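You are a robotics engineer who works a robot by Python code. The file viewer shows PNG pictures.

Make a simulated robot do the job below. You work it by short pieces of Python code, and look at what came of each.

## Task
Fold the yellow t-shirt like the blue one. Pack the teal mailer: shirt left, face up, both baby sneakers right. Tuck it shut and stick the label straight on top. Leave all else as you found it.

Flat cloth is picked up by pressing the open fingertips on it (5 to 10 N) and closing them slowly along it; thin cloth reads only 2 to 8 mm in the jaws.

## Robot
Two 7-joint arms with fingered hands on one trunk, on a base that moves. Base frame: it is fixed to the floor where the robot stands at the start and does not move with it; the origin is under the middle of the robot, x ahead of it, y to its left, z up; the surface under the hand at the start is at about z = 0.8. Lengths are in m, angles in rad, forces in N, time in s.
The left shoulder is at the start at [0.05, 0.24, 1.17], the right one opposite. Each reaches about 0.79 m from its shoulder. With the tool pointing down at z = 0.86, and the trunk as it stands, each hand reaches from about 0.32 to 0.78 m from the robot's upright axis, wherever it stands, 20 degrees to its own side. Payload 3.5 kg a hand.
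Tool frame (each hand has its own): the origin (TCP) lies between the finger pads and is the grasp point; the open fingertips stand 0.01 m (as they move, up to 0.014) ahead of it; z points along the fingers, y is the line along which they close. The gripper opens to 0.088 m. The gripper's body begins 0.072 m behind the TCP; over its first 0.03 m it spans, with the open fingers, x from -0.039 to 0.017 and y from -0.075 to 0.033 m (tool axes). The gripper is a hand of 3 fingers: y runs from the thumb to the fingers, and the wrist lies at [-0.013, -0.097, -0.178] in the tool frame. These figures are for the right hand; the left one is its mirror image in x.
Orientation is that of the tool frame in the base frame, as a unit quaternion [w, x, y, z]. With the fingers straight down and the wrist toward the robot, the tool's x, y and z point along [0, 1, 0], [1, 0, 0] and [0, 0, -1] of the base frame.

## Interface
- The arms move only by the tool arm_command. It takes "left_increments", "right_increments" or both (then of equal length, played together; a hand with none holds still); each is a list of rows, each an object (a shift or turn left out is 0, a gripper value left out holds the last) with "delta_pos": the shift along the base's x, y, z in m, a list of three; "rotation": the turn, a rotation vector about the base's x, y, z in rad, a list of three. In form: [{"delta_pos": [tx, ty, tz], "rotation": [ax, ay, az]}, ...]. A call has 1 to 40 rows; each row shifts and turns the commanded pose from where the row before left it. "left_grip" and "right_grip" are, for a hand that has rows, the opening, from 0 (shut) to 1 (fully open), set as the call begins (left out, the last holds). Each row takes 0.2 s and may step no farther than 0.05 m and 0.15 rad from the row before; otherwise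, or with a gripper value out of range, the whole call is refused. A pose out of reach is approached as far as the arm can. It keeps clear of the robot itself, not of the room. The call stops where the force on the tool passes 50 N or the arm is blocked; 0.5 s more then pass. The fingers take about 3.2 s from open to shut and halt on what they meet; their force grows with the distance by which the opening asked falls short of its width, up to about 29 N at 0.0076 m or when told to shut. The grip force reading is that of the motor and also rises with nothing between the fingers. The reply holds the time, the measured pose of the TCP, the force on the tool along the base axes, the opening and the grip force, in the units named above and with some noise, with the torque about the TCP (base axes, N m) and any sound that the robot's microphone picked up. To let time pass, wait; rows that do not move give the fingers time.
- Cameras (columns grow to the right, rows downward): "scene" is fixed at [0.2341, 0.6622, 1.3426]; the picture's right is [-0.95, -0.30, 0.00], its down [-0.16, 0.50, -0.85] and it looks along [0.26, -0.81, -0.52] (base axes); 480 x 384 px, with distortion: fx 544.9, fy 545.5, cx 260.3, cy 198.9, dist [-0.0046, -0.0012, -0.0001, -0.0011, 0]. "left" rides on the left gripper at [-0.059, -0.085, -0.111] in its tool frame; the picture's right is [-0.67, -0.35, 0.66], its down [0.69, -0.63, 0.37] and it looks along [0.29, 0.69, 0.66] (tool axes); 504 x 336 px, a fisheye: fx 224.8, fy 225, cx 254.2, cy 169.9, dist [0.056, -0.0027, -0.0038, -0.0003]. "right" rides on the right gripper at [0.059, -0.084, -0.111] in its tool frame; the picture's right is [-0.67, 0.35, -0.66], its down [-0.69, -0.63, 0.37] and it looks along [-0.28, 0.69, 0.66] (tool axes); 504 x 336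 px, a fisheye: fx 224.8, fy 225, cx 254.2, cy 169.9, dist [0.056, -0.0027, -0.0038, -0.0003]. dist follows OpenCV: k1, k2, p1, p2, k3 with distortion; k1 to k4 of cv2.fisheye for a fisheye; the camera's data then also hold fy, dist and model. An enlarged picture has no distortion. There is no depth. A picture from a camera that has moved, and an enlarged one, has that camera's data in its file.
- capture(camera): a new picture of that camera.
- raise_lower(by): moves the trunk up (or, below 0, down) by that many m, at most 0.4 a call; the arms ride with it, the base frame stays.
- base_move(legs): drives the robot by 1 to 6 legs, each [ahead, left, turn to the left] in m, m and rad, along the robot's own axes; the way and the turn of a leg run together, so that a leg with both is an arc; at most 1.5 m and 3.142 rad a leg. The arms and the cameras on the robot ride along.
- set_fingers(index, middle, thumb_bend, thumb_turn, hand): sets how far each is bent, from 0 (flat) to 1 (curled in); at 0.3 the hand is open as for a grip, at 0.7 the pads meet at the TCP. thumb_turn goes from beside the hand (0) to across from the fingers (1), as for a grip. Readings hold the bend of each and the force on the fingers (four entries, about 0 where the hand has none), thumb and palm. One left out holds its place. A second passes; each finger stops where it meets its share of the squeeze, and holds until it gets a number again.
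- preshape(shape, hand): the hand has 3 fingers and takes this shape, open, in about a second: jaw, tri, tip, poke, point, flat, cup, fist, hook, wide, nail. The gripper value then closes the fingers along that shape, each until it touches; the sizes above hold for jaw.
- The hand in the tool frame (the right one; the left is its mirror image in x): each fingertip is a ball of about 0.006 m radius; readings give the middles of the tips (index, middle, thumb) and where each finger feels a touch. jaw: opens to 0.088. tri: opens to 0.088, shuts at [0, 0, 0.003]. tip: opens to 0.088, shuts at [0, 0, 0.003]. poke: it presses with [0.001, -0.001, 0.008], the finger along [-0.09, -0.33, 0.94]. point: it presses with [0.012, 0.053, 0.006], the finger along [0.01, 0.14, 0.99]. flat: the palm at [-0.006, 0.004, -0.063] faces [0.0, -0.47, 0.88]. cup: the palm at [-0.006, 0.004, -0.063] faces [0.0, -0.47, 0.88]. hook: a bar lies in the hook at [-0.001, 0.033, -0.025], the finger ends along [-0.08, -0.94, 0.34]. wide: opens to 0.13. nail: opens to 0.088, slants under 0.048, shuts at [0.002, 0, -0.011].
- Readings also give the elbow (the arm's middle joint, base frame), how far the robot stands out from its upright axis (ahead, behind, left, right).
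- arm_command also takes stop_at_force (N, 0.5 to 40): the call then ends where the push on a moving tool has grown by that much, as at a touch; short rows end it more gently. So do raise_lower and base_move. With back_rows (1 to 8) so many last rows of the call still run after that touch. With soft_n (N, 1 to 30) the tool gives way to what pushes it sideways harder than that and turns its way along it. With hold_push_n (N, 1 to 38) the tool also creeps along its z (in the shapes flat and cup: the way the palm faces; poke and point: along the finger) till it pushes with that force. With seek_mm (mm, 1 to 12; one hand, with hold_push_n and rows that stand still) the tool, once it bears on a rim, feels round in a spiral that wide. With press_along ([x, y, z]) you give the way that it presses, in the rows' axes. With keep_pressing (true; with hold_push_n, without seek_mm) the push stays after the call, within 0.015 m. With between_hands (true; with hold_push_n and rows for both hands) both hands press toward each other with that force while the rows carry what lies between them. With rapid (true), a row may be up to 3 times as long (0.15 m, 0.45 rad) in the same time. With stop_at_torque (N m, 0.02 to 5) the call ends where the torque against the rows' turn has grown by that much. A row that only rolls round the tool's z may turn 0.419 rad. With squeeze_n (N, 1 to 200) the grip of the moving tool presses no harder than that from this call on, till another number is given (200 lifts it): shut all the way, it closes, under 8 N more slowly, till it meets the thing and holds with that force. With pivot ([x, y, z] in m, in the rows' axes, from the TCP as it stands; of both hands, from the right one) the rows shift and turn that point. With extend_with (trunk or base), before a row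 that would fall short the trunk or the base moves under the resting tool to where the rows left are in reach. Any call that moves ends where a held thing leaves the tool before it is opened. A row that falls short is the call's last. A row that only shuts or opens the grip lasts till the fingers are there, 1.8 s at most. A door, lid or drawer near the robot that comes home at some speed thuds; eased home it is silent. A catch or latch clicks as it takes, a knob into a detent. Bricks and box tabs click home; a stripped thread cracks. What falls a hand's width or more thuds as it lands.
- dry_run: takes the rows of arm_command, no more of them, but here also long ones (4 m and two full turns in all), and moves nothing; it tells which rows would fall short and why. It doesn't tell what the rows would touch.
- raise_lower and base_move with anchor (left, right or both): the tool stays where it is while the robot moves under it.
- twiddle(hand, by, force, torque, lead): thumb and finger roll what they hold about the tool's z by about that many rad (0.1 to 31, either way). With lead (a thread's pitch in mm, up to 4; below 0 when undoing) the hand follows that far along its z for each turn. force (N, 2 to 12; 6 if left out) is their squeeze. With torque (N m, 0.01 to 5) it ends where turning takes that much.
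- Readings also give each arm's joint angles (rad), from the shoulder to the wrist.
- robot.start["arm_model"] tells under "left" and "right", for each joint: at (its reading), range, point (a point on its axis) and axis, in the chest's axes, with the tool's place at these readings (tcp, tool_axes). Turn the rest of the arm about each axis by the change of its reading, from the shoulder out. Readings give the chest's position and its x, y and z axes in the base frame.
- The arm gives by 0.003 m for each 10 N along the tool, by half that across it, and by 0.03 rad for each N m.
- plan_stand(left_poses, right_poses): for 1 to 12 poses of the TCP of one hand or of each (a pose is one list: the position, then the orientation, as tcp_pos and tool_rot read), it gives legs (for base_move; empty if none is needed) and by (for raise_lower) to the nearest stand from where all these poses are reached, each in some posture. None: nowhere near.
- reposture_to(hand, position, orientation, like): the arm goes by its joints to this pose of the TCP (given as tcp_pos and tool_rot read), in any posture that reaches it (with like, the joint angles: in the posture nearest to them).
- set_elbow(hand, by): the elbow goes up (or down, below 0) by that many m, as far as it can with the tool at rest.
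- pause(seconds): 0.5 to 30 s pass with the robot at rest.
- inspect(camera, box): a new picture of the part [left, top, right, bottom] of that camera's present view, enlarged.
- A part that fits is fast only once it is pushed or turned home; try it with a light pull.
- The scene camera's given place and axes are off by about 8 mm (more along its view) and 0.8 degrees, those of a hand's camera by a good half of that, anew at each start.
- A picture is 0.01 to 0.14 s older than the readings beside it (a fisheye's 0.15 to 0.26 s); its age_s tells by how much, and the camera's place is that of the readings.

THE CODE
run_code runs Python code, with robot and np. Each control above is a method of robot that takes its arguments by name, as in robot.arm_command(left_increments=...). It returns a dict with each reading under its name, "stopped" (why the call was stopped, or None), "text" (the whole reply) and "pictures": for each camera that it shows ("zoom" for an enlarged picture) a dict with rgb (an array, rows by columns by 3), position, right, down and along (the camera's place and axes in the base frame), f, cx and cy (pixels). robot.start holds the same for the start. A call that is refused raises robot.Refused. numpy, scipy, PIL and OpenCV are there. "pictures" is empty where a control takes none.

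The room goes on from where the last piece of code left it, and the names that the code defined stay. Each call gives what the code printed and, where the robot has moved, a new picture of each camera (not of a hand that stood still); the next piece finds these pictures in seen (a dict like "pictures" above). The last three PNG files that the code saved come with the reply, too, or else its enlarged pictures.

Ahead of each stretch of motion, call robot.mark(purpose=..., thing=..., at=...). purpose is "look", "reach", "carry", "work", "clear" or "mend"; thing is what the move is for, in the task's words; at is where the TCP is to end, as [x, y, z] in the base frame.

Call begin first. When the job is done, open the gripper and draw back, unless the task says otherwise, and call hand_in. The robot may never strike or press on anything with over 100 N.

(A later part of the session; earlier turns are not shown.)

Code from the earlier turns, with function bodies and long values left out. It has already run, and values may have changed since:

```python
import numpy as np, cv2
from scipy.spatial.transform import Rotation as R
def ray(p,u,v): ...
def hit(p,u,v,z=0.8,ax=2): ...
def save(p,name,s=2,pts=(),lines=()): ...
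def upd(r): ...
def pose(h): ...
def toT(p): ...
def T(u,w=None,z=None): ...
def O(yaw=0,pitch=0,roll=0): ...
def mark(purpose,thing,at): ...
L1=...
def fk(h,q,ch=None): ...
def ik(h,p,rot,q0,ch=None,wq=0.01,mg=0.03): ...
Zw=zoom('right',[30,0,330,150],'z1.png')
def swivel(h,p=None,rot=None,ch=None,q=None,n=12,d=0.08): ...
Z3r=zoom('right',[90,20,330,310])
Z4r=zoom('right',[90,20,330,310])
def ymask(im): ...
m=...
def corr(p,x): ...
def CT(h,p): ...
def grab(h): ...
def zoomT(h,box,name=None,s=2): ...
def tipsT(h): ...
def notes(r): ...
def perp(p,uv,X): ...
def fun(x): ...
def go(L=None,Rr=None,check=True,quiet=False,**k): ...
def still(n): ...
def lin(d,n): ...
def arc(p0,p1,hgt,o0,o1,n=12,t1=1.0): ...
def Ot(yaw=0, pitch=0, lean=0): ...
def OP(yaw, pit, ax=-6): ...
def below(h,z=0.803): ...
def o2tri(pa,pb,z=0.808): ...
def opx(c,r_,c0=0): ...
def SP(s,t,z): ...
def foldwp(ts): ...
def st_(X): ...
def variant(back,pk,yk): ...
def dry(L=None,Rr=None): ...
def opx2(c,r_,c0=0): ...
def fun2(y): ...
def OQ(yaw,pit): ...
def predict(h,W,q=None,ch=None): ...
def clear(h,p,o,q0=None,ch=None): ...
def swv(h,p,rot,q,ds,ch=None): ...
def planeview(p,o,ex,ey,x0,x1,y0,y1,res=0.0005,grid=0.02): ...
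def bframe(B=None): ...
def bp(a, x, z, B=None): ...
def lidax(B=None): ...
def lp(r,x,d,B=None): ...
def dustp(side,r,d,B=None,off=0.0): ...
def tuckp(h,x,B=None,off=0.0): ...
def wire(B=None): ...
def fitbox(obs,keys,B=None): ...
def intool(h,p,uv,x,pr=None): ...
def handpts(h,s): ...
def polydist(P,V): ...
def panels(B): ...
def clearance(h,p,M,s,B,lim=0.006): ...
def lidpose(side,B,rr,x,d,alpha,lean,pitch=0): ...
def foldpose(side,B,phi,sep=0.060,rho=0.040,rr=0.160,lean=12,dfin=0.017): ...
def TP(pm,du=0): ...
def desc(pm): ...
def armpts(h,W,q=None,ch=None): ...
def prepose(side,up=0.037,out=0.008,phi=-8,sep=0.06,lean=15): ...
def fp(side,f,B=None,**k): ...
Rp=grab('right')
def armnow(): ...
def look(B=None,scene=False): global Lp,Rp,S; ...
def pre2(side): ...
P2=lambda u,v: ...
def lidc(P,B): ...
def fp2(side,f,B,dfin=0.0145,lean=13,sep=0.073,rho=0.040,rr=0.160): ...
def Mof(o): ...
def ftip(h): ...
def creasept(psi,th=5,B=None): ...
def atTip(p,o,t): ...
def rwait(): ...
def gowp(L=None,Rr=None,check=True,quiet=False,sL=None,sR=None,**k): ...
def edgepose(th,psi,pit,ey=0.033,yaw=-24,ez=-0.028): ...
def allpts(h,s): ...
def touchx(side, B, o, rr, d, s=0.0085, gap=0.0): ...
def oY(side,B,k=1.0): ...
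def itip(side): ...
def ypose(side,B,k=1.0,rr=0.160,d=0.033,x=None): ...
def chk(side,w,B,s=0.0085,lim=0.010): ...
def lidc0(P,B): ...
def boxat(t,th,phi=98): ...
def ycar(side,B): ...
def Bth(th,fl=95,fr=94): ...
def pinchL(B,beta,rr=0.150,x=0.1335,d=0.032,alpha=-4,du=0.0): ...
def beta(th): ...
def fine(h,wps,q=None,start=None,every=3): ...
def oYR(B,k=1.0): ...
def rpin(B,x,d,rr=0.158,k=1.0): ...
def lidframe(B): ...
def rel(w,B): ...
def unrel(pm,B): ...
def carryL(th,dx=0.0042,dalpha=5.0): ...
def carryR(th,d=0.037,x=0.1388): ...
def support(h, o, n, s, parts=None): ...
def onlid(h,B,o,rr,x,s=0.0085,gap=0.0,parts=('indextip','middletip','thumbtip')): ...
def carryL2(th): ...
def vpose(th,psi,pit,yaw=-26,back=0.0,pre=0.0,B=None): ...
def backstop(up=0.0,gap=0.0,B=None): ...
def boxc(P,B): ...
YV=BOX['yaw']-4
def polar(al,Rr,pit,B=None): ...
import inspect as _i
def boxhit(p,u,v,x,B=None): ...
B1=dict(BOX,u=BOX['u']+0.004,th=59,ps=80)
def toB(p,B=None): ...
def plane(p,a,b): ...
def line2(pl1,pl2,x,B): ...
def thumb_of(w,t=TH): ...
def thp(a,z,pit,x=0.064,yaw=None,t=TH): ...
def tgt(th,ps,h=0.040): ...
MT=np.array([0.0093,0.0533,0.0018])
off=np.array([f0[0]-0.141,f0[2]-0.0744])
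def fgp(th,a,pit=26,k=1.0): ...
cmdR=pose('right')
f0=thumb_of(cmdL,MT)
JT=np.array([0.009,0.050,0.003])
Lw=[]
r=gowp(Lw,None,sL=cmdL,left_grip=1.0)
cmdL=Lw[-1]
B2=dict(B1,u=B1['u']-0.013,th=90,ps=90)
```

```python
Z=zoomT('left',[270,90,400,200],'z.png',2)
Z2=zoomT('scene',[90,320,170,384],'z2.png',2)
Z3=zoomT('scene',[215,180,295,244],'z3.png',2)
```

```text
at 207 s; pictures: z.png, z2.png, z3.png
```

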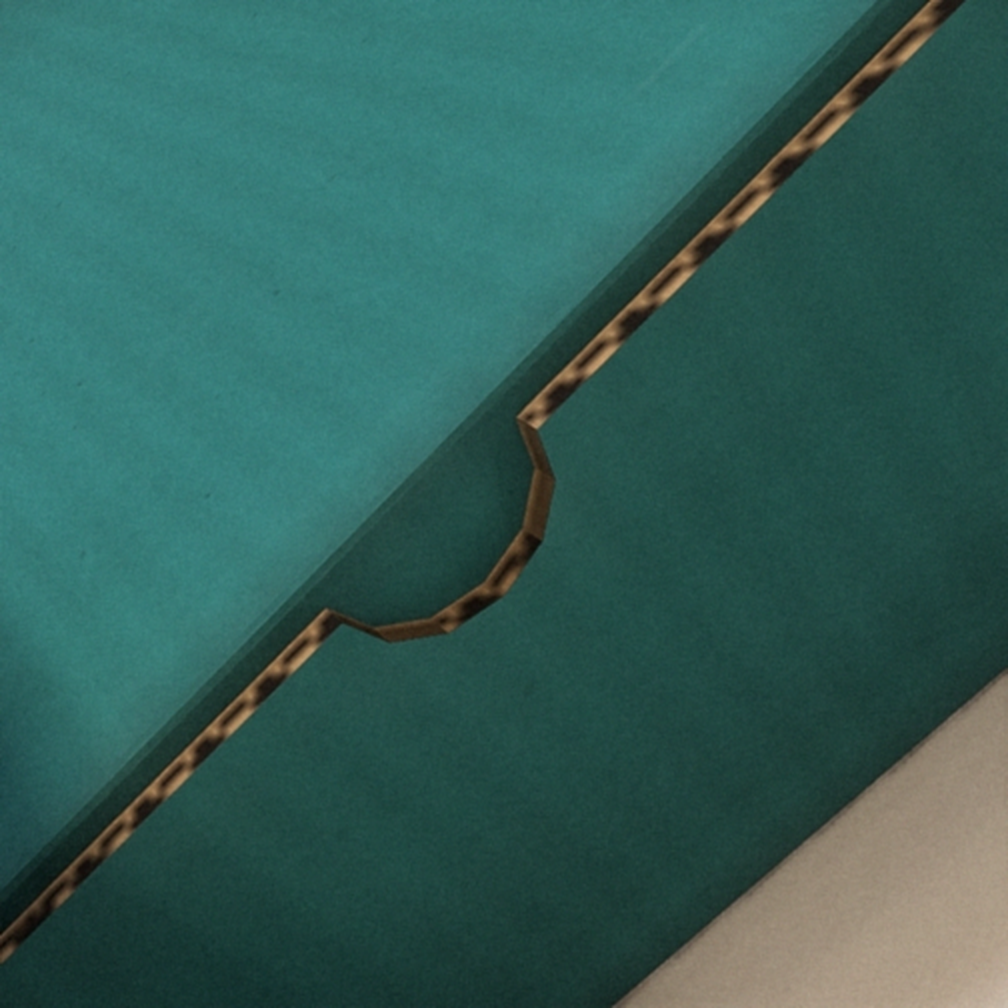

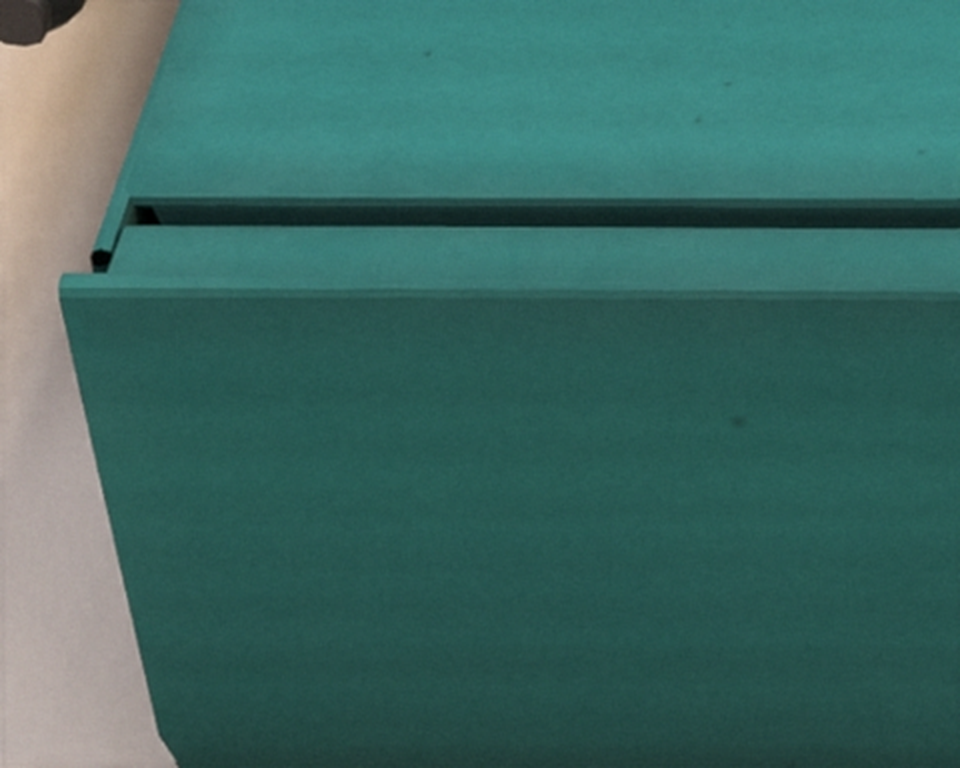

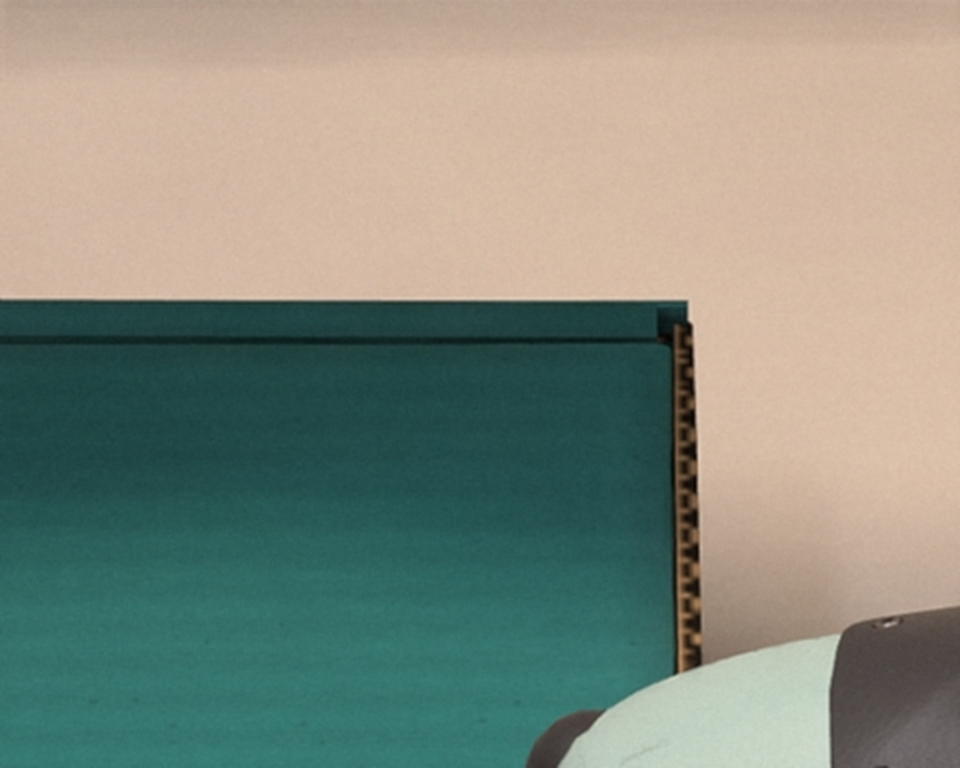

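```python
Dr=zoomT('right',[265,0,335,50],'z.png',2)
Dl=zoomT('left',[65,280,135,336],'z2.png',2)
for n in ['Zw','Z3r','Z4r','L1']:
    p=globals().get(n); print(n, None if p is None else (np.round(p['position'],3),p['rgb'].shape,p['f']))
save(Zw,'z3.png',2)
```

```text
Zw (array([0.2  , 0.285, 1.082]), (504, 504, 3), 196.6)
Z3r (array([0.2  , 0.285, 1.082]), (504, 504, 3), 282.1)
Z4r (array([0.226, 0.217, 1.082]), (504, 504, 3), 282.1)
L1 (array([0.346, 0.337, 1.151]), (336, 504, 3), 224.8)
at 207 s; pictures: z.png, z2.png, z3.png
```

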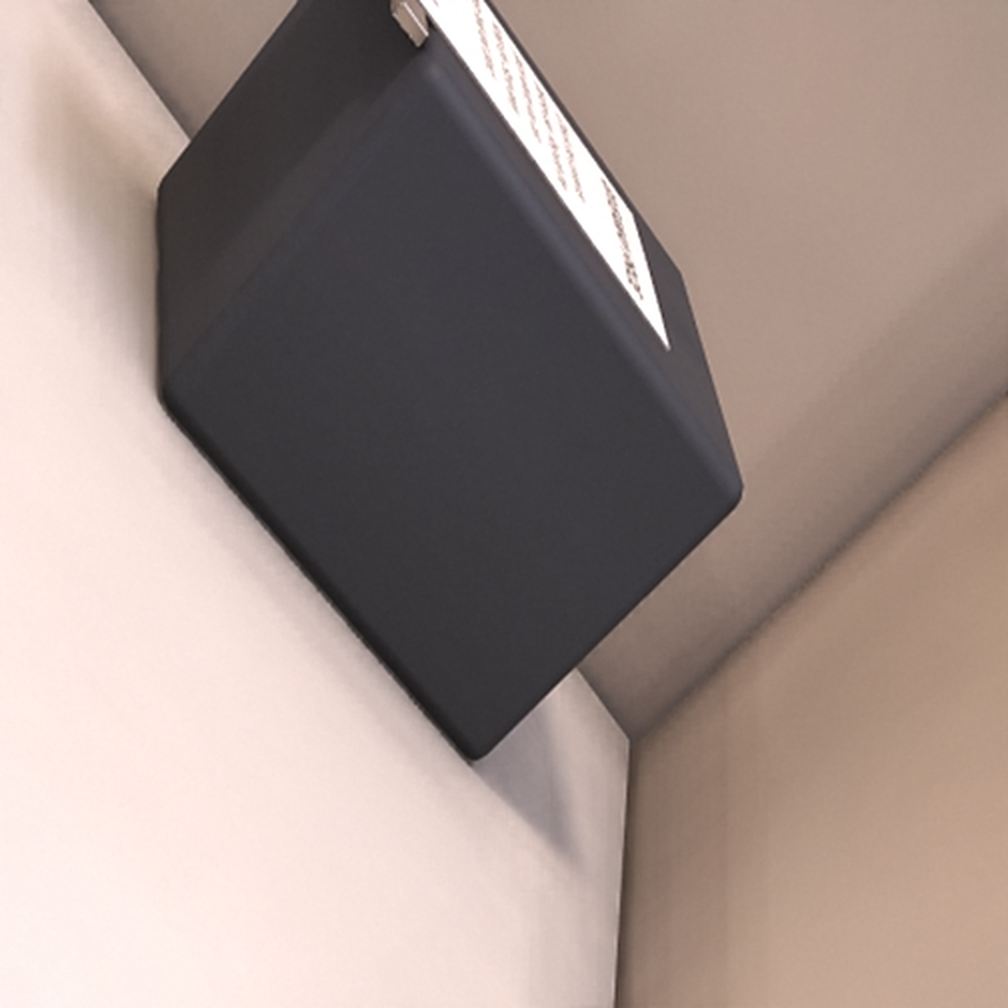

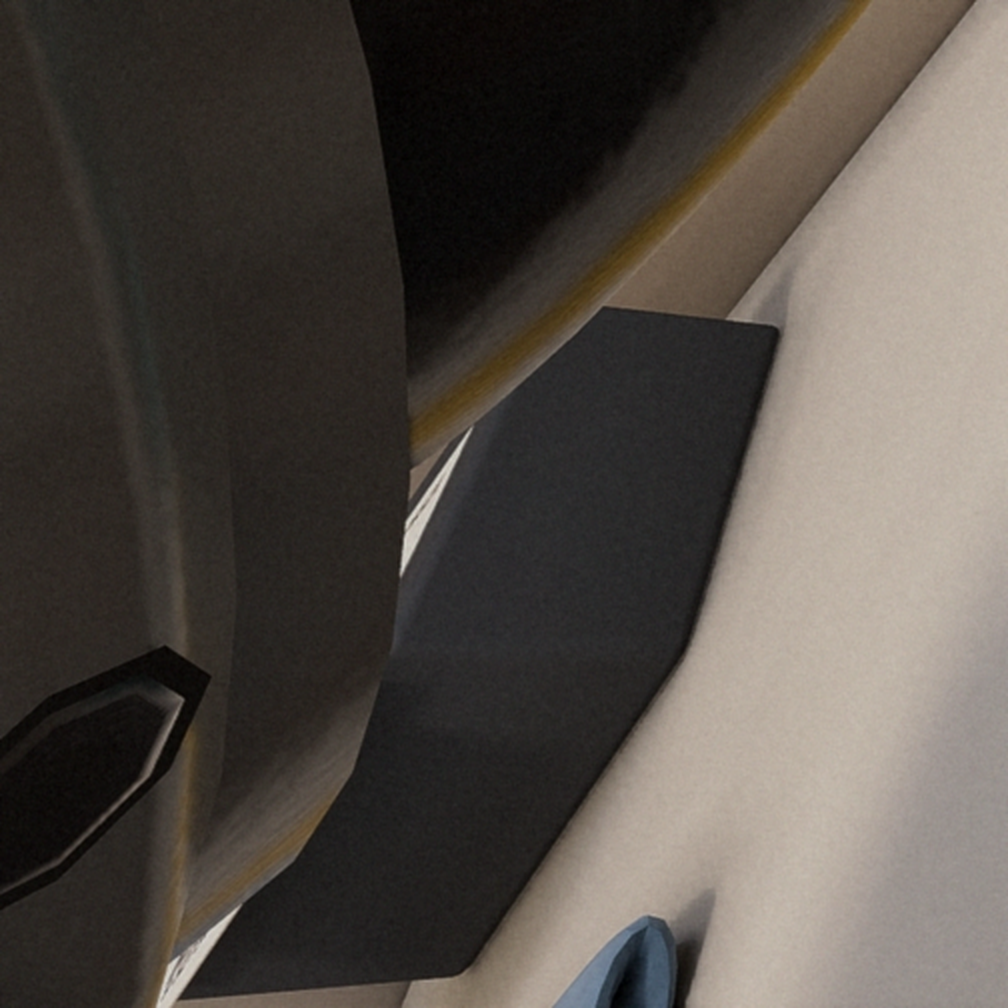

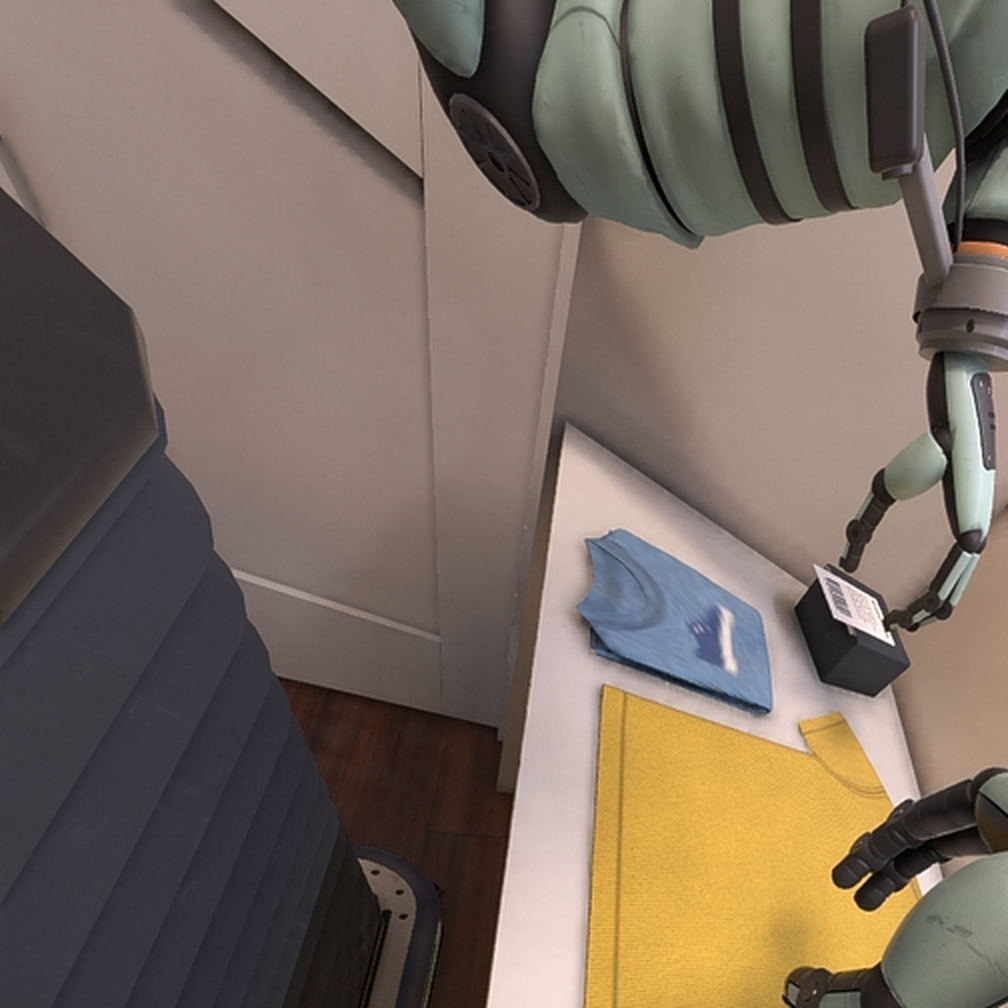

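```python
save(Z3r,'z.png',2); save(Z4r,'z2.png',2); save(L1,'z3.png',2)
```

```text
at 207 s; pictures: z.png, z2.png, z3.png
```

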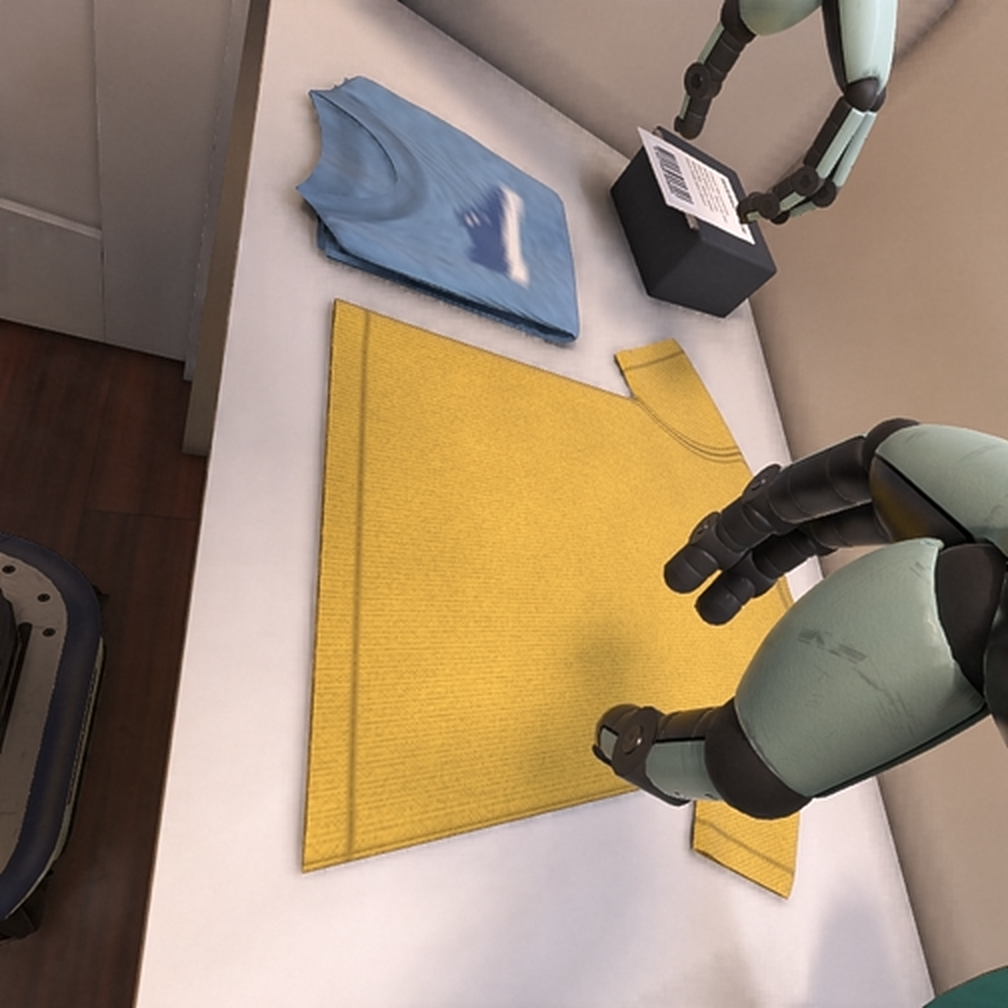

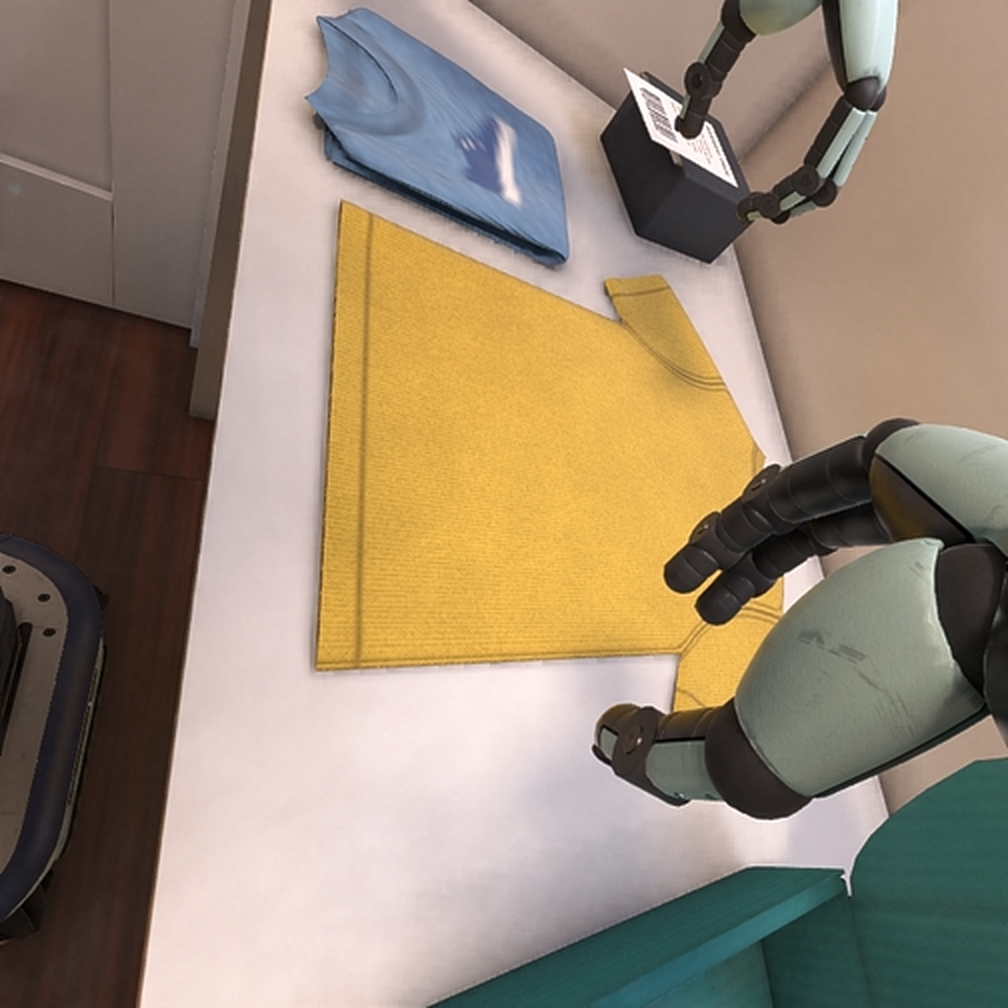

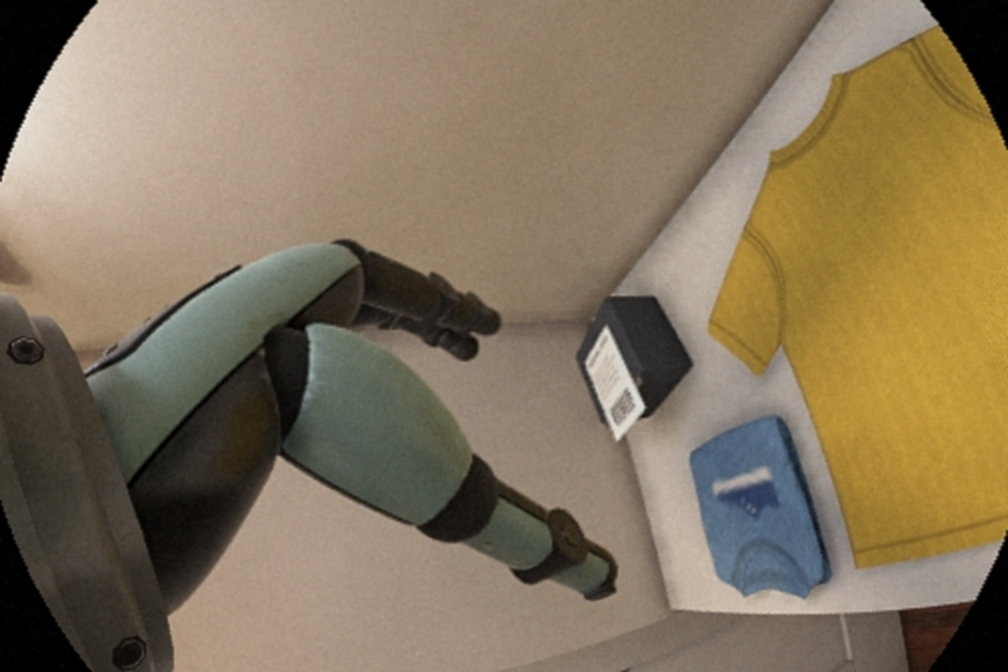

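```python
def tr(obs):
    A=np.zeros((3,3)); b=np.zeros(3)
    for p,u,v in obs:
        d=ray(p,*P2(u,v)); d=d/np.linalg.norm(d); M=np.eye(3)-np.outer(d,d); A+=M; b+=M@np.array(p['position'])
    X=np.linalg.solve(A,b)
    res=[np.linalg.norm(np.cross(X-np.array(p['position']),ray(p,*P2(u,v)))) for p,u,v in obs]
    return X,np.round(np.array(res)*1e3,1)
pts={'NL':[(Z3r,639,128),(Z4r,624,67),(L1,617,440)],'NR':[(Z3r,667,203),(Z4r,654,141),(L1,645,408)],
'FR':[(Z3r,754,243),(Z4r,739,186),(L1,606,325),(Dr,668,348)],'FL':[(Z3r,727,175),(L1,585,357),(Dr,634,213)],
'bFR':[(Z3r,648,292),(Z4r,637,234),(L1,692,364),(Dr,163,402),(Dl,690,650)],'bBR':[(Z3r,724,317),(Z4r,711,262),(L1,655,297),(Dr,480,760),(Dl,778,330)],
'bFL':[(Z3r,612,190),(Z4r,601,137),(Dr,158,188),(Dl,465,973)],'tBR':[(Z3r,776,270),(Dr,743,490),(L1,609,297)],'bar':[(Z3r,695,229),(Dr,420,45),(Z4r,679,168)]}
LP={}
for k,o in pts.items():
    LP[k],e=tr(o); print(k,LP[k].round(4),e)
for k,o in pts.items():
    if k in('NL','NR','FR','FL'): print(k,[hit(p,*P2(u,v),LP['FR'][2]).round(4) for p,u,v in o])
```

```text
NL [0.2548 0.7828 0.8836] [0.7 1.4 1. ]
NR [0.2952 0.7213 0.8835] [1.3 1.3 0.3]
FR [0.5011 0.9624 0.811 ] [ 45.6  60.6 101.9 200.8]
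FL [0.4649 0.9416 0.8428] [ 92.1 108.8 198.5]
bFR [0.4317 0.6685 0.8139] [113.8 109.2 102.9 155.7 174.4]
bBR [0.5188 0.6922 0.8212] [127.6 123.9 118.  183.4 190.4]
bFL [0.4014 0.6784 0.8373] [151.2 143.9 156.2 142.7]
tBR [0.5608 0.9332 0.8097] [ 69.6 183.3 118.4]
bar [0.4835 1.1661 0.7311] [ 59.2 131.1  76.6]
NL [array([0.276, 0.967, 0.811]), array([0.2636, 0.9921, 0.811 ]), array([0.2311, 0.9025, 0.811 ])]
NR [array([0.3289, 0.8829, 0.811 ]), array([0.3225, 0.9055, 0.811 ]), array([0.2813, 0.825 , 0.811 ])]
FR [array([0.4548, 0.9683, 0.811 ]), array([0.4484, 0.9975, 0.811 ]), array([0.3995, 0.9029, 0.811 ]), array([0.7325, 1.1853, 0.811 ])]
FL [array([0.4001, 1.0587, 0.811 ]), array([0.3573, 0.9785, 0.811 ]), array([0.7046, 1.3257, 0.811 ])]
at 207 s; pictures: none, as the robot has not moved
```

```python
Z3t,Z4t,L1t=CT(Z3r),CT(Z4r),CT(L1); print(Z3t['position'],Z4t['position'],L1t['position'])
m={id(Z3r):Z3t,id(Z4r):Z4t,id(L1):L1t}
pts={k:[(m.get(id(p),p),u,v) for p,u,v in o] for k,o in pts.items()}
for k,o in pts.items():
    LP[k],e=tr(o); print(k,LP[k].round(4),e)
for k,o in pts.items():
    if k in('NL','NR','FR','FL'): print(k,[hit(p,*P2(u,v),LP['FR'][2]).round(4) for p,u,v in o])
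```

```text
Traceback (most recent call last):
  File "code166", line 1, in <module>
    Z3t,Z4t,L1t=CT(Z3r),CT(Z4r),CT(L1); print(Z3t['position'],Z4t['position'],L1t['position'])
                ~~^^^^^
TypeError: CT() missing 1 required positional argument: 'p'
at 207 s; pictures: none, as the robot has not moved
```

```python
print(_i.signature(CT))
def toTp(p):
    q=dict(p)
    for k in ('position','right','down','along'): q[k]=toT(np.array(p[k],float))
    return q
Z3t,Z4t,L1t=toTp(Z3r),toTp(Z4r),toTp(L1); print(Z3t['position'],Z4t['position'],L1t['position'],[k for k in Dr if k!='rgb'],[k for k in L1 if k!='rgb'])
m={id(Z3r):Z3t,id(Z4r):Z4t,id(L1):L1t}
pts={k:[(m.get(id(p),p),u,v) for p,u,v in o] for k,o in pts.items()}
for k,o in pts.items():
    LP[k],e=tr(o); print(k,LP[k].round(4),e)
for k,o in pts.items():
    if k in('NL','NR','FR','FL'): print(k,[hit(p,*P2(u,v),LP['FR'][2]).round(4) for p,u,v in o])
```

```text
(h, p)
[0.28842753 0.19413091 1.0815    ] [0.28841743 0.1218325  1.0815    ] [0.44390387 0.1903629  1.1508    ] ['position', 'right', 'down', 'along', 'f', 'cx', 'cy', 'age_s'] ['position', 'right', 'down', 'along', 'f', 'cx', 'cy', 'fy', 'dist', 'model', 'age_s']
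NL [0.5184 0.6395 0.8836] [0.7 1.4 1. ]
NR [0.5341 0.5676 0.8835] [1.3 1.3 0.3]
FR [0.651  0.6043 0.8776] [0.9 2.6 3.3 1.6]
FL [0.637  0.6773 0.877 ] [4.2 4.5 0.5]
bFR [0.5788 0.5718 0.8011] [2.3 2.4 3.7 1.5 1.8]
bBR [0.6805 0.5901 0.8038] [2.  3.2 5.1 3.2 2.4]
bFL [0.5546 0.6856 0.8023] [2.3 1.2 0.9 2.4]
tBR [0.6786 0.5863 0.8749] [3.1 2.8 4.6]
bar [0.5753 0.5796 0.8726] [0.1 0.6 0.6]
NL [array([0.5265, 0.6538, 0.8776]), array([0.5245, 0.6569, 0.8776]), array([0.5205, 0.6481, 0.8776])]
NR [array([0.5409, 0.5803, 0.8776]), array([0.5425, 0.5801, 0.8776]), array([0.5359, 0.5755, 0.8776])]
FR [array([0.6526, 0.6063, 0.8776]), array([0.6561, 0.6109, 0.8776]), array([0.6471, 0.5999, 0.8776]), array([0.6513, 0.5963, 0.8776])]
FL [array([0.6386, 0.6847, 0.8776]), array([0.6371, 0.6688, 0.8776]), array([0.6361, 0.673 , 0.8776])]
at 207 s; pictures: none, as the robot has not moved
```

```python
Wp=[(T(0.404,0.004,0.90),O(-7.7,14)),(T(0.41,0.10,0.945),O(-3,24)),(T(0.43,0.35,0.96),O(6,42)),(T(0.462,0.595,0.935),O(12,52))]
Wg=[(T(0.50,0.605,0.885),O(12,56)),(T(0.547,0.615,0.879),O(12,56))]
print(armpts('left',[cmdL]+Wp+Wg))
```

```text
(array([[ 0.337,  0.302,  1.082,  0.209,  0.027,  1.471,  1.04 , -1.936,  0.001,  0.   ],
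       [ 0.345,  0.309,  1.093,  0.215,  0.035,  1.572,  1.096, -2.054,  0.006,  0.   ],
       [ 0.357,  0.388,  1.064,  0.294,  0.121,  1.988,  1.167, -2.576,  0.032,  0.   ],
       [ 0.316,  0.603,  1.104,  0.515,  0.338,  2.483,  0.691, -2.605,  6.313,  0.018],
       [ 0.177,  0.715,  1.197,  0.682,  0.566,  2.226, -0.278, -1.727,  0.036,  0.   ],
       [ 0.187,  0.709,  1.132,  0.682,  0.575,  1.939, -0.395, -1.656,  0.021,  0.   ],
       [ 0.209,  0.698,  1.124,  0.678,  0.585,  1.767, -0.403, -1.525,  0.005,  0.   ]]), array([ 0.88732848,  1.33545129, -1.66093003,  1.76733348, -0.40302645, -1.52517369,  2.96704444]))
at 207 s; pictures: none, as the robot has not moved
```

```python
am=robot.start['arm_model']['left']
print(am if not isinstance(am,dict) else {k:(v if k!='joints' else [j['range'] for j in v]) for k,v in am.items()})
armnow()
qg=armpts('left',[cmdL]+Wp+Wg)[1]
o=swv('left',Wg[1][0],Wg[1][1],qg,[-1.6,-1.3,-1.0,-0.7,-0.4,-0.2,0,0.2])
```

```text
{'at': [0.29409, 0.33842, 0.11135, 2.44486, 1.36485, -2.56843, 1.29224], 'range': [[-1.15192, 2.96706], [-0.40143, 2.56563], [-2.56563, 2.56563], [0.03491, 2.51327], [-2.86234, 2.86234], [-2.86234, 2.86234], [-3.00197, 3.00197]], 'point': [[0.0368, 0.172, 0.0011], [0.0426, 0.2391, 0.002], [0.069, 0.268, -0.0794], [0.1579, 0.3361, -0.2603], [0.2196, 0.3211, -0.1884], [0.2944, 0.2758, -0.0148], [0.3324, 0.2758, -0.0545]], 'axis': [[0.0009, -0.9551, -0.2964], [0.9563, -0.0858, 0.2794], [-0.292, -0.3202, 0.9012], [0.1183, -0.9472, -0.2981], [-0.385, 0.233, -0.893], [-0.9475, -0.238, -0.2137], [-0.6908, -0.0006, 0.723]], 'slides': [False, False, False, False, False, False, False], 'tcp': [0.4114, 0.2633, -0.1801], 'tool_axes': [[-0.0001, 1.0, 0.0007], [0.9932, 0.0, 0.1166], [0.1166, 0.0007, -0.9932]]}
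left q [ 1.445 -0.096 -1.525  1.478  1.044 -1.955  2.463] elbow/fore/wrist [0.337 0.3   1.082] [0.334 0.208 1.057] [0.273 0.026 1.024]
right q [ 1.089  0.611 -0.564  0.698  2.035 -1.613 -0.873] elbow/fore/wrist [ 0.336 -0.153  1.062] [ 0.428 -0.165  1.04 ] [ 0.621 -0.143  1.03 ]
-1.60 [ 0.9   1.34 -1.67  1.77 -0.4  -1.53  2.97] elb [0.21  0.697 1.125] err 0.000
-1.30 [ 0.9   1.34 -1.67  1.77 -0.4  -1.53  2.97] elb [0.21  0.697 1.125] err 0.000
-1.00 [ 0.9   1.34 -1.67  1.77 -0.4  -1.53  2.97] elb [0.21  0.697 1.125] err 0.000
-0.70 [ 0.9   1.34 -1.67  1.77 -0.4  -1.53  2.97] elb [0.21  0.697 1.125] err 0.000
-0.40 [ 0.9   1.34 -1.67  1.77 -0.4  -1.53  2.97] elb [0.21  0.697 1.125] err 0.000
-0.20 [ 0.9   1.34 -1.67  1.77 -0.4  -1.53  2.97] elb [0.21  0.697 1.125] err 0.000
0.00 [ 0.89  1.34 -1.66  1.77 -0.4  -1.53  2.97] elb [0.209 0.698 1.124] err 0.000
0.20 [ 0.83  1.34 -1.58  1.77 -0.43 -1.49  2.93] elb [0.202 0.7   1.118] err 0.000
at 207 s; pictures: none, as the robot has not moved
```

```python
def jac(h,q,ch=None):
    J=np.zeros((6,7)); a,B,_=fk(h,q,ch)
    for j in range(7):
        e=q.copy(); e[j]+=1e-4; a2,B2,_=fk(h,e,ch); J[:3,j]=(a2-a)/1e-4; J[3:,j]=R.from_matrix(B2@B.T).as_rotvec()/1e-4
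    return J
def sweep(h,w,q,n=40,ds=0.05,every=4):
    q0=ik(h,np.array(w[0]),w[1],q,None)[0]; out=[]
    for sg in (1,-1):
        qq=q0.copy(); prev=np.linalg.svd(jac(h,qq))[2][-1]; prev*=sg*np.sign(prev[2])
        for i in range(n):
            nv=np.linalg.svd(jac(h,qq))[2][-1]; nv*=np.sign(nv@prev); prev=nv
            qn,e,a=ik(h,np.array(w[0]),w[1],qq+nv*ds,None)
            if np.linalg.norm(qn-qq)<0.2*ds or e>0.002: print('  end',sg,np.round(qq,2),np.round(toT(fk(h,qq)[2][3]),3)); break
            qq=qn
            if i%every==every-1: out.append(qq); print(sg,np.round(qq,2),'elb',np.round(toT(fk(h,qq)[2][3]),3))
    return out
o=sweep('left',Wg[1],qg,n=60)
```

```text
1 [ 0.79  1.34 -1.52  1.77 -0.45 -1.47  2.9 ] elb [0.197 0.701 1.114]
1 [ 0.68  1.33 -1.38  1.77 -0.5  -1.41  2.84] elb [0.185 0.704 1.103]
1 [ 0.58  1.31 -1.24  1.76 -0.55 -1.34  2.78] elb [0.173 0.706 1.092]
1 [ 0.49  1.29 -1.11  1.76 -0.6  -1.28  2.71] elb [0.16  0.706 1.08 ]
1 [ 0.4   1.26 -0.97  1.76 -0.65 -1.21  2.64] elb [0.147 0.705 1.066]
1 [ 0.31  1.21 -0.84  1.76 -0.71 -1.13  2.57] elb [0.135 0.702 1.052]
1 [ 0.23  1.16 -0.71  1.75 -0.76 -1.05  2.49] elb [0.122 0.698 1.036]
1 [ 0.17  1.09 -0.59  1.75 -0.81 -0.96  2.41] elb [0.109 0.691 1.019]
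1 [ 0.11  1.02 -0.48  1.74 -0.87 -0.87  2.33] elb [0.097 0.682 1.002]
1 [ 0.07  0.94 -0.38  1.74 -0.92 -0.77  2.24] elb [0.086 0.67  0.984]
1 [ 0.04  0.86 -0.28  1.74 -0.97 -0.67  2.14] elb [0.077 0.655 0.966]
1 [ 0.02  0.77 -0.18  1.74 -1.   -0.57  2.03] elb [0.069 0.638 0.949]
1 [ 0.    0.68 -0.1   1.74 -1.03 -0.47  1.92] elb [0.064 0.62  0.933]
1 [-0.    0.59 -0.02  1.74 -1.02 -0.37  1.79] elb [0.061 0.601 0.919]
1 [-0.    0.52  0.05  1.74 -0.98 -0.29  1.64] elb [0.06  0.584 0.908]
  end -1 [ 0.9   1.34 -1.67  1.77 -0.4  -1.53  2.97] [0.21  0.697 1.125]
at 207 s; pictures: none, as the robot has not moved
```

```python
DW=0.08
W1=[(T(0.405,0.004,0.90),O(-7.7,14)),(T(0.44,0.09,0.94),O(-4,22)),(T(0.51,0.25,0.94),O(2,34)),(T(0.525,0.40,0.935),O(7,42))]
W1R=[(T(0.628,-0.042,0.895),cmdR[1]),(T(0.602,-0.01,0.93),O(83,0))]
a,q=armpts('left',[cmdL]+W1); print(a)
print(armpts('right',[cmdR]+W1R)[0])
sh=lambda W:[(w[0]+T(0,DW,0),w[1]) for w in W]
W2=[(T(0.525,0.40,0.935),O(7,42)),(T(0.49,0.52,0.935),O(10,48)),(T(0.465,0.597,0.93),O(12,52))]+Wg
a,q2=armpts('left',sh(W2),q); a[:,[1,3,4]]-=DW; print(a,q2)
W3=[(T(0.49,0.60,0.90),O(12,56)),(T(0.50,0.45,0.94),O(8,52)),(T(0.52,0.30,0.945),O(3,50)),(T(0.48,0.10,0.945),O(-3,50)),(T(0.445,-0.075,0.93),O(-7,50)),(T(0.445,-0.075,0.89),O(-7,50))]
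a,q3=armpts('left',sh(W3),q2); a[:,[1,3,4]]-=DW; print(a,q3)
print(dry(W1,None)); print(dry(None,W1R))
```

```text
[[ 0.337  0.302  1.082  0.209  0.027  1.471  1.04  -1.936  0.001  0.   ]
 [ 0.345  0.309  1.093  0.215  0.035  1.569  1.094 -2.05   0.006  0.   ]
 [ 0.371  0.385  1.104  0.292  0.114  1.887  1.105 -2.267  0.014  0.   ]
 [ 0.366  0.522  1.136  0.435  0.256  2.122  0.759 -2.104  0.013  0.   ]
 [ 0.313  0.622  1.169  0.552  0.389  2.22   0.375 -1.931  0.013  0.   ]]
[[ 0.339 -0.147  1.064 -0.161 -0.143  0.651  2.034 -1.614  0.004  0.   ]
 [ 0.337 -0.164  1.076 -0.173 -0.14   0.803  2.083 -1.677  0.011  0.   ]
 [ 0.327 -0.184  1.077 -0.175 -0.108  1.081  2.129 -1.707  0.012  0.   ]]
[[ 0.269  0.585  1.202  0.532  0.389  2.218  0.123 -1.663  0.011  0.   ]
 [ 0.194  0.627  1.219  0.601  0.498  2.156 -0.269 -1.552  0.011  0.   ]
 [ 0.117  0.65   1.194  0.642  0.568  2.033 -0.558 -1.35   0.13   0.001]
 [ 0.128  0.645  1.123  0.641  0.575  1.764 -0.703 -1.296  0.019  0.   ]
 [ 0.153  0.635  1.104  0.638  0.585  1.584 -0.747 -1.163  0.007  0.   ]] [ 0.49914982  1.38078737 -1.16412664  1.58366127 -0.74663302 -1.1626936   2.95806119]
[[ 0.123  0.648  1.139  0.642  0.57   1.847 -0.664 -1.331  0.009  0.   ]
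 [ 0.158  0.637  1.119  0.585  0.435  2.215 -0.325 -1.459  0.015  0.   ]
 [ 0.234  0.571  1.039  0.49   0.302  2.215 -0.121 -1.658  0.011  0.   ]
 [ 0.278  0.409  0.957  0.314  0.123  2.02  -0.121 -1.927  0.012  0.   ]
 [ 0.264  0.249  0.961  0.154 -0.038  1.481 -0.175 -1.912  0.019  0.   ]
 [ 0.256  0.248  0.955  0.155 -0.038  1.37  -0.222 -1.863  0.004  0.   ]] [ 0.88562909 -0.15141392 -1.40308     1.36982219 -0.22160388 -1.86276936  2.16944573]
every row is in reach
every row is in reach
at 207 s; pictures: scene
```

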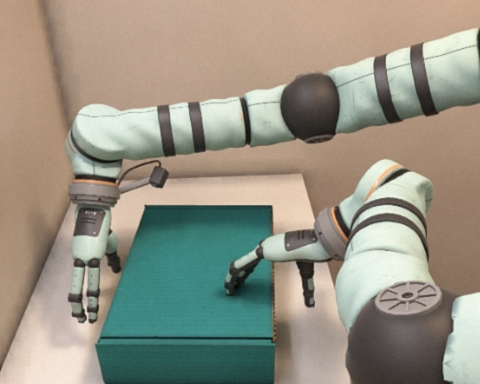

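```python
mark('reach','label',W1[-1][0])
r=go(W1,W1R,left_grip=0.42,right_grip=0.3,step=0.04)
armnow()
look(B2,scene=True)
Z=zoomT('scene',[80,190,300,384],'z.png',2)
```

```text
t 210.5 stopped None base [-0.0533, 0.1882, 0.362] trunk [-0.25, 0.205]
  left T [0.5247 0.3991 0.9341] yaw/pitch/roll [ 6.9 41.5 -0.2] F [-0.2 -0.6  0.4] w 0.037 gf 0.1 ff [0.0, 0.1, 0.1, 0.0, 0.0, 0.1] elbT [0.299 0.637 1.147]
  right T [ 0.6007 -0.0097  0.9316] yaw/pitch/roll [82.8 -0.2  0.1] F [-0.2  0.3 -0.3] w 0.0381 gf 0.1 ff [0.0, 0.0, 0.0, 0.0, 0.0, 0.0] elbT [ 0.323 -0.184  1.078]
NOTES ["left joints allow a turn about the tool's z of: [5.411, -1.745]", "right joints allow a turn about the tool's z of: [2.618, -0.698]", 'stops so far: 1']
left q [ 1.278  1.089 -1.742  2.232  0.332 -1.902  2.663] elbow/fore/wrist [0.3   0.636 1.147] [0.327 0.561 1.093] [0.331 0.388 1.005]
right q [ 1.077  0.742 -0.586  1.108  2.128 -1.717 -0.548] elbow/fore/wrist [ 0.325 -0.186  1.078] [ 0.42  -0.176  1.08 ] [ 0.599 -0.108  1.113]
at 211 s; pictures: scene, right, left, l.png, r.png, z.png
```

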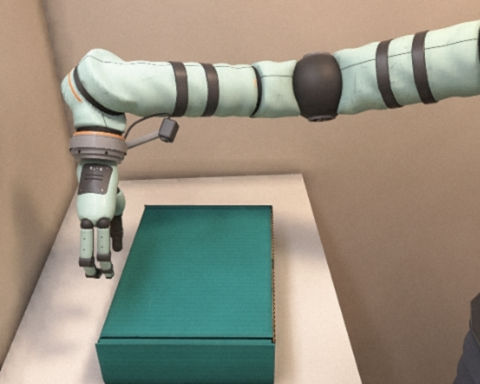

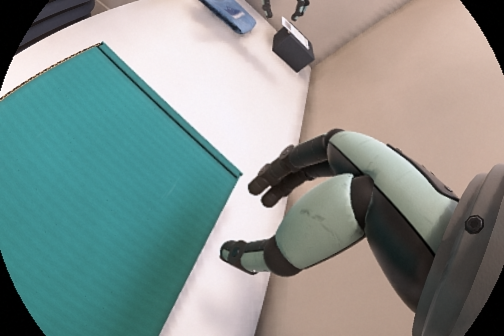

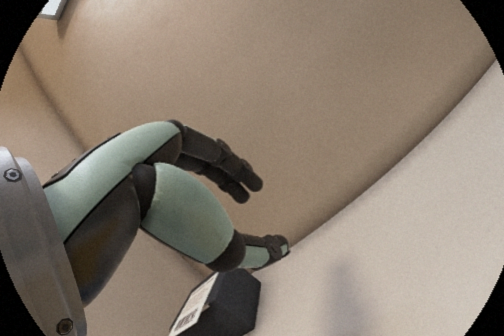

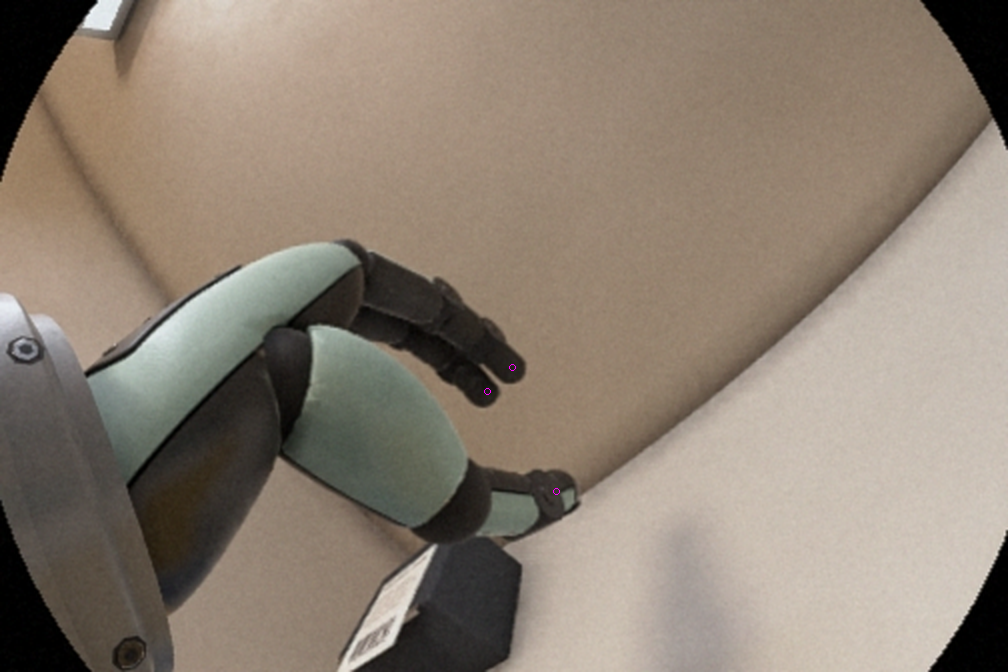

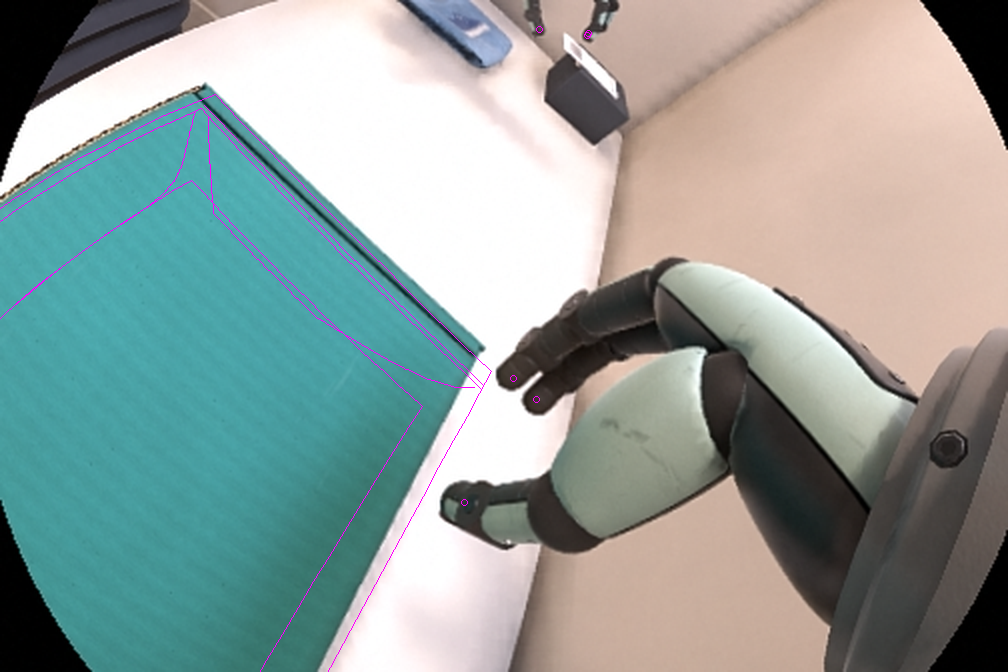

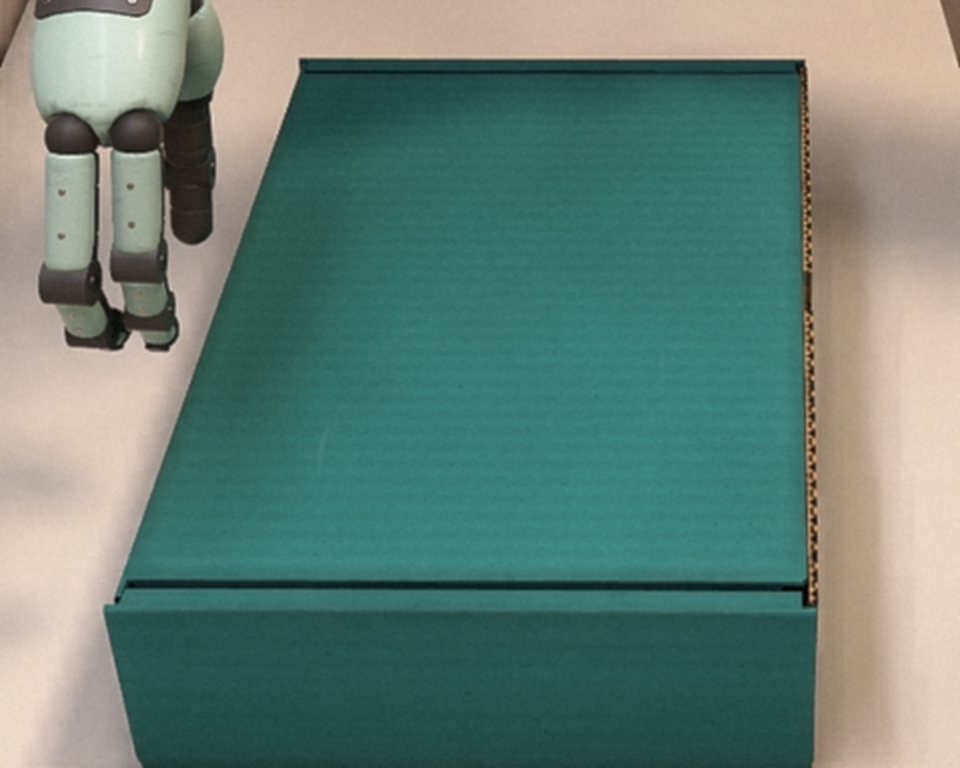

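```python
Zbox=Z; Rbox=Rp
Dr2=zoomT('right',[260,8,330,78],'z.png',2)
Dl2=zoomT('left',[160,250,270,336],'z2.png',2)
```

```text
at 211 s; pictures: z.png, z2.png
```

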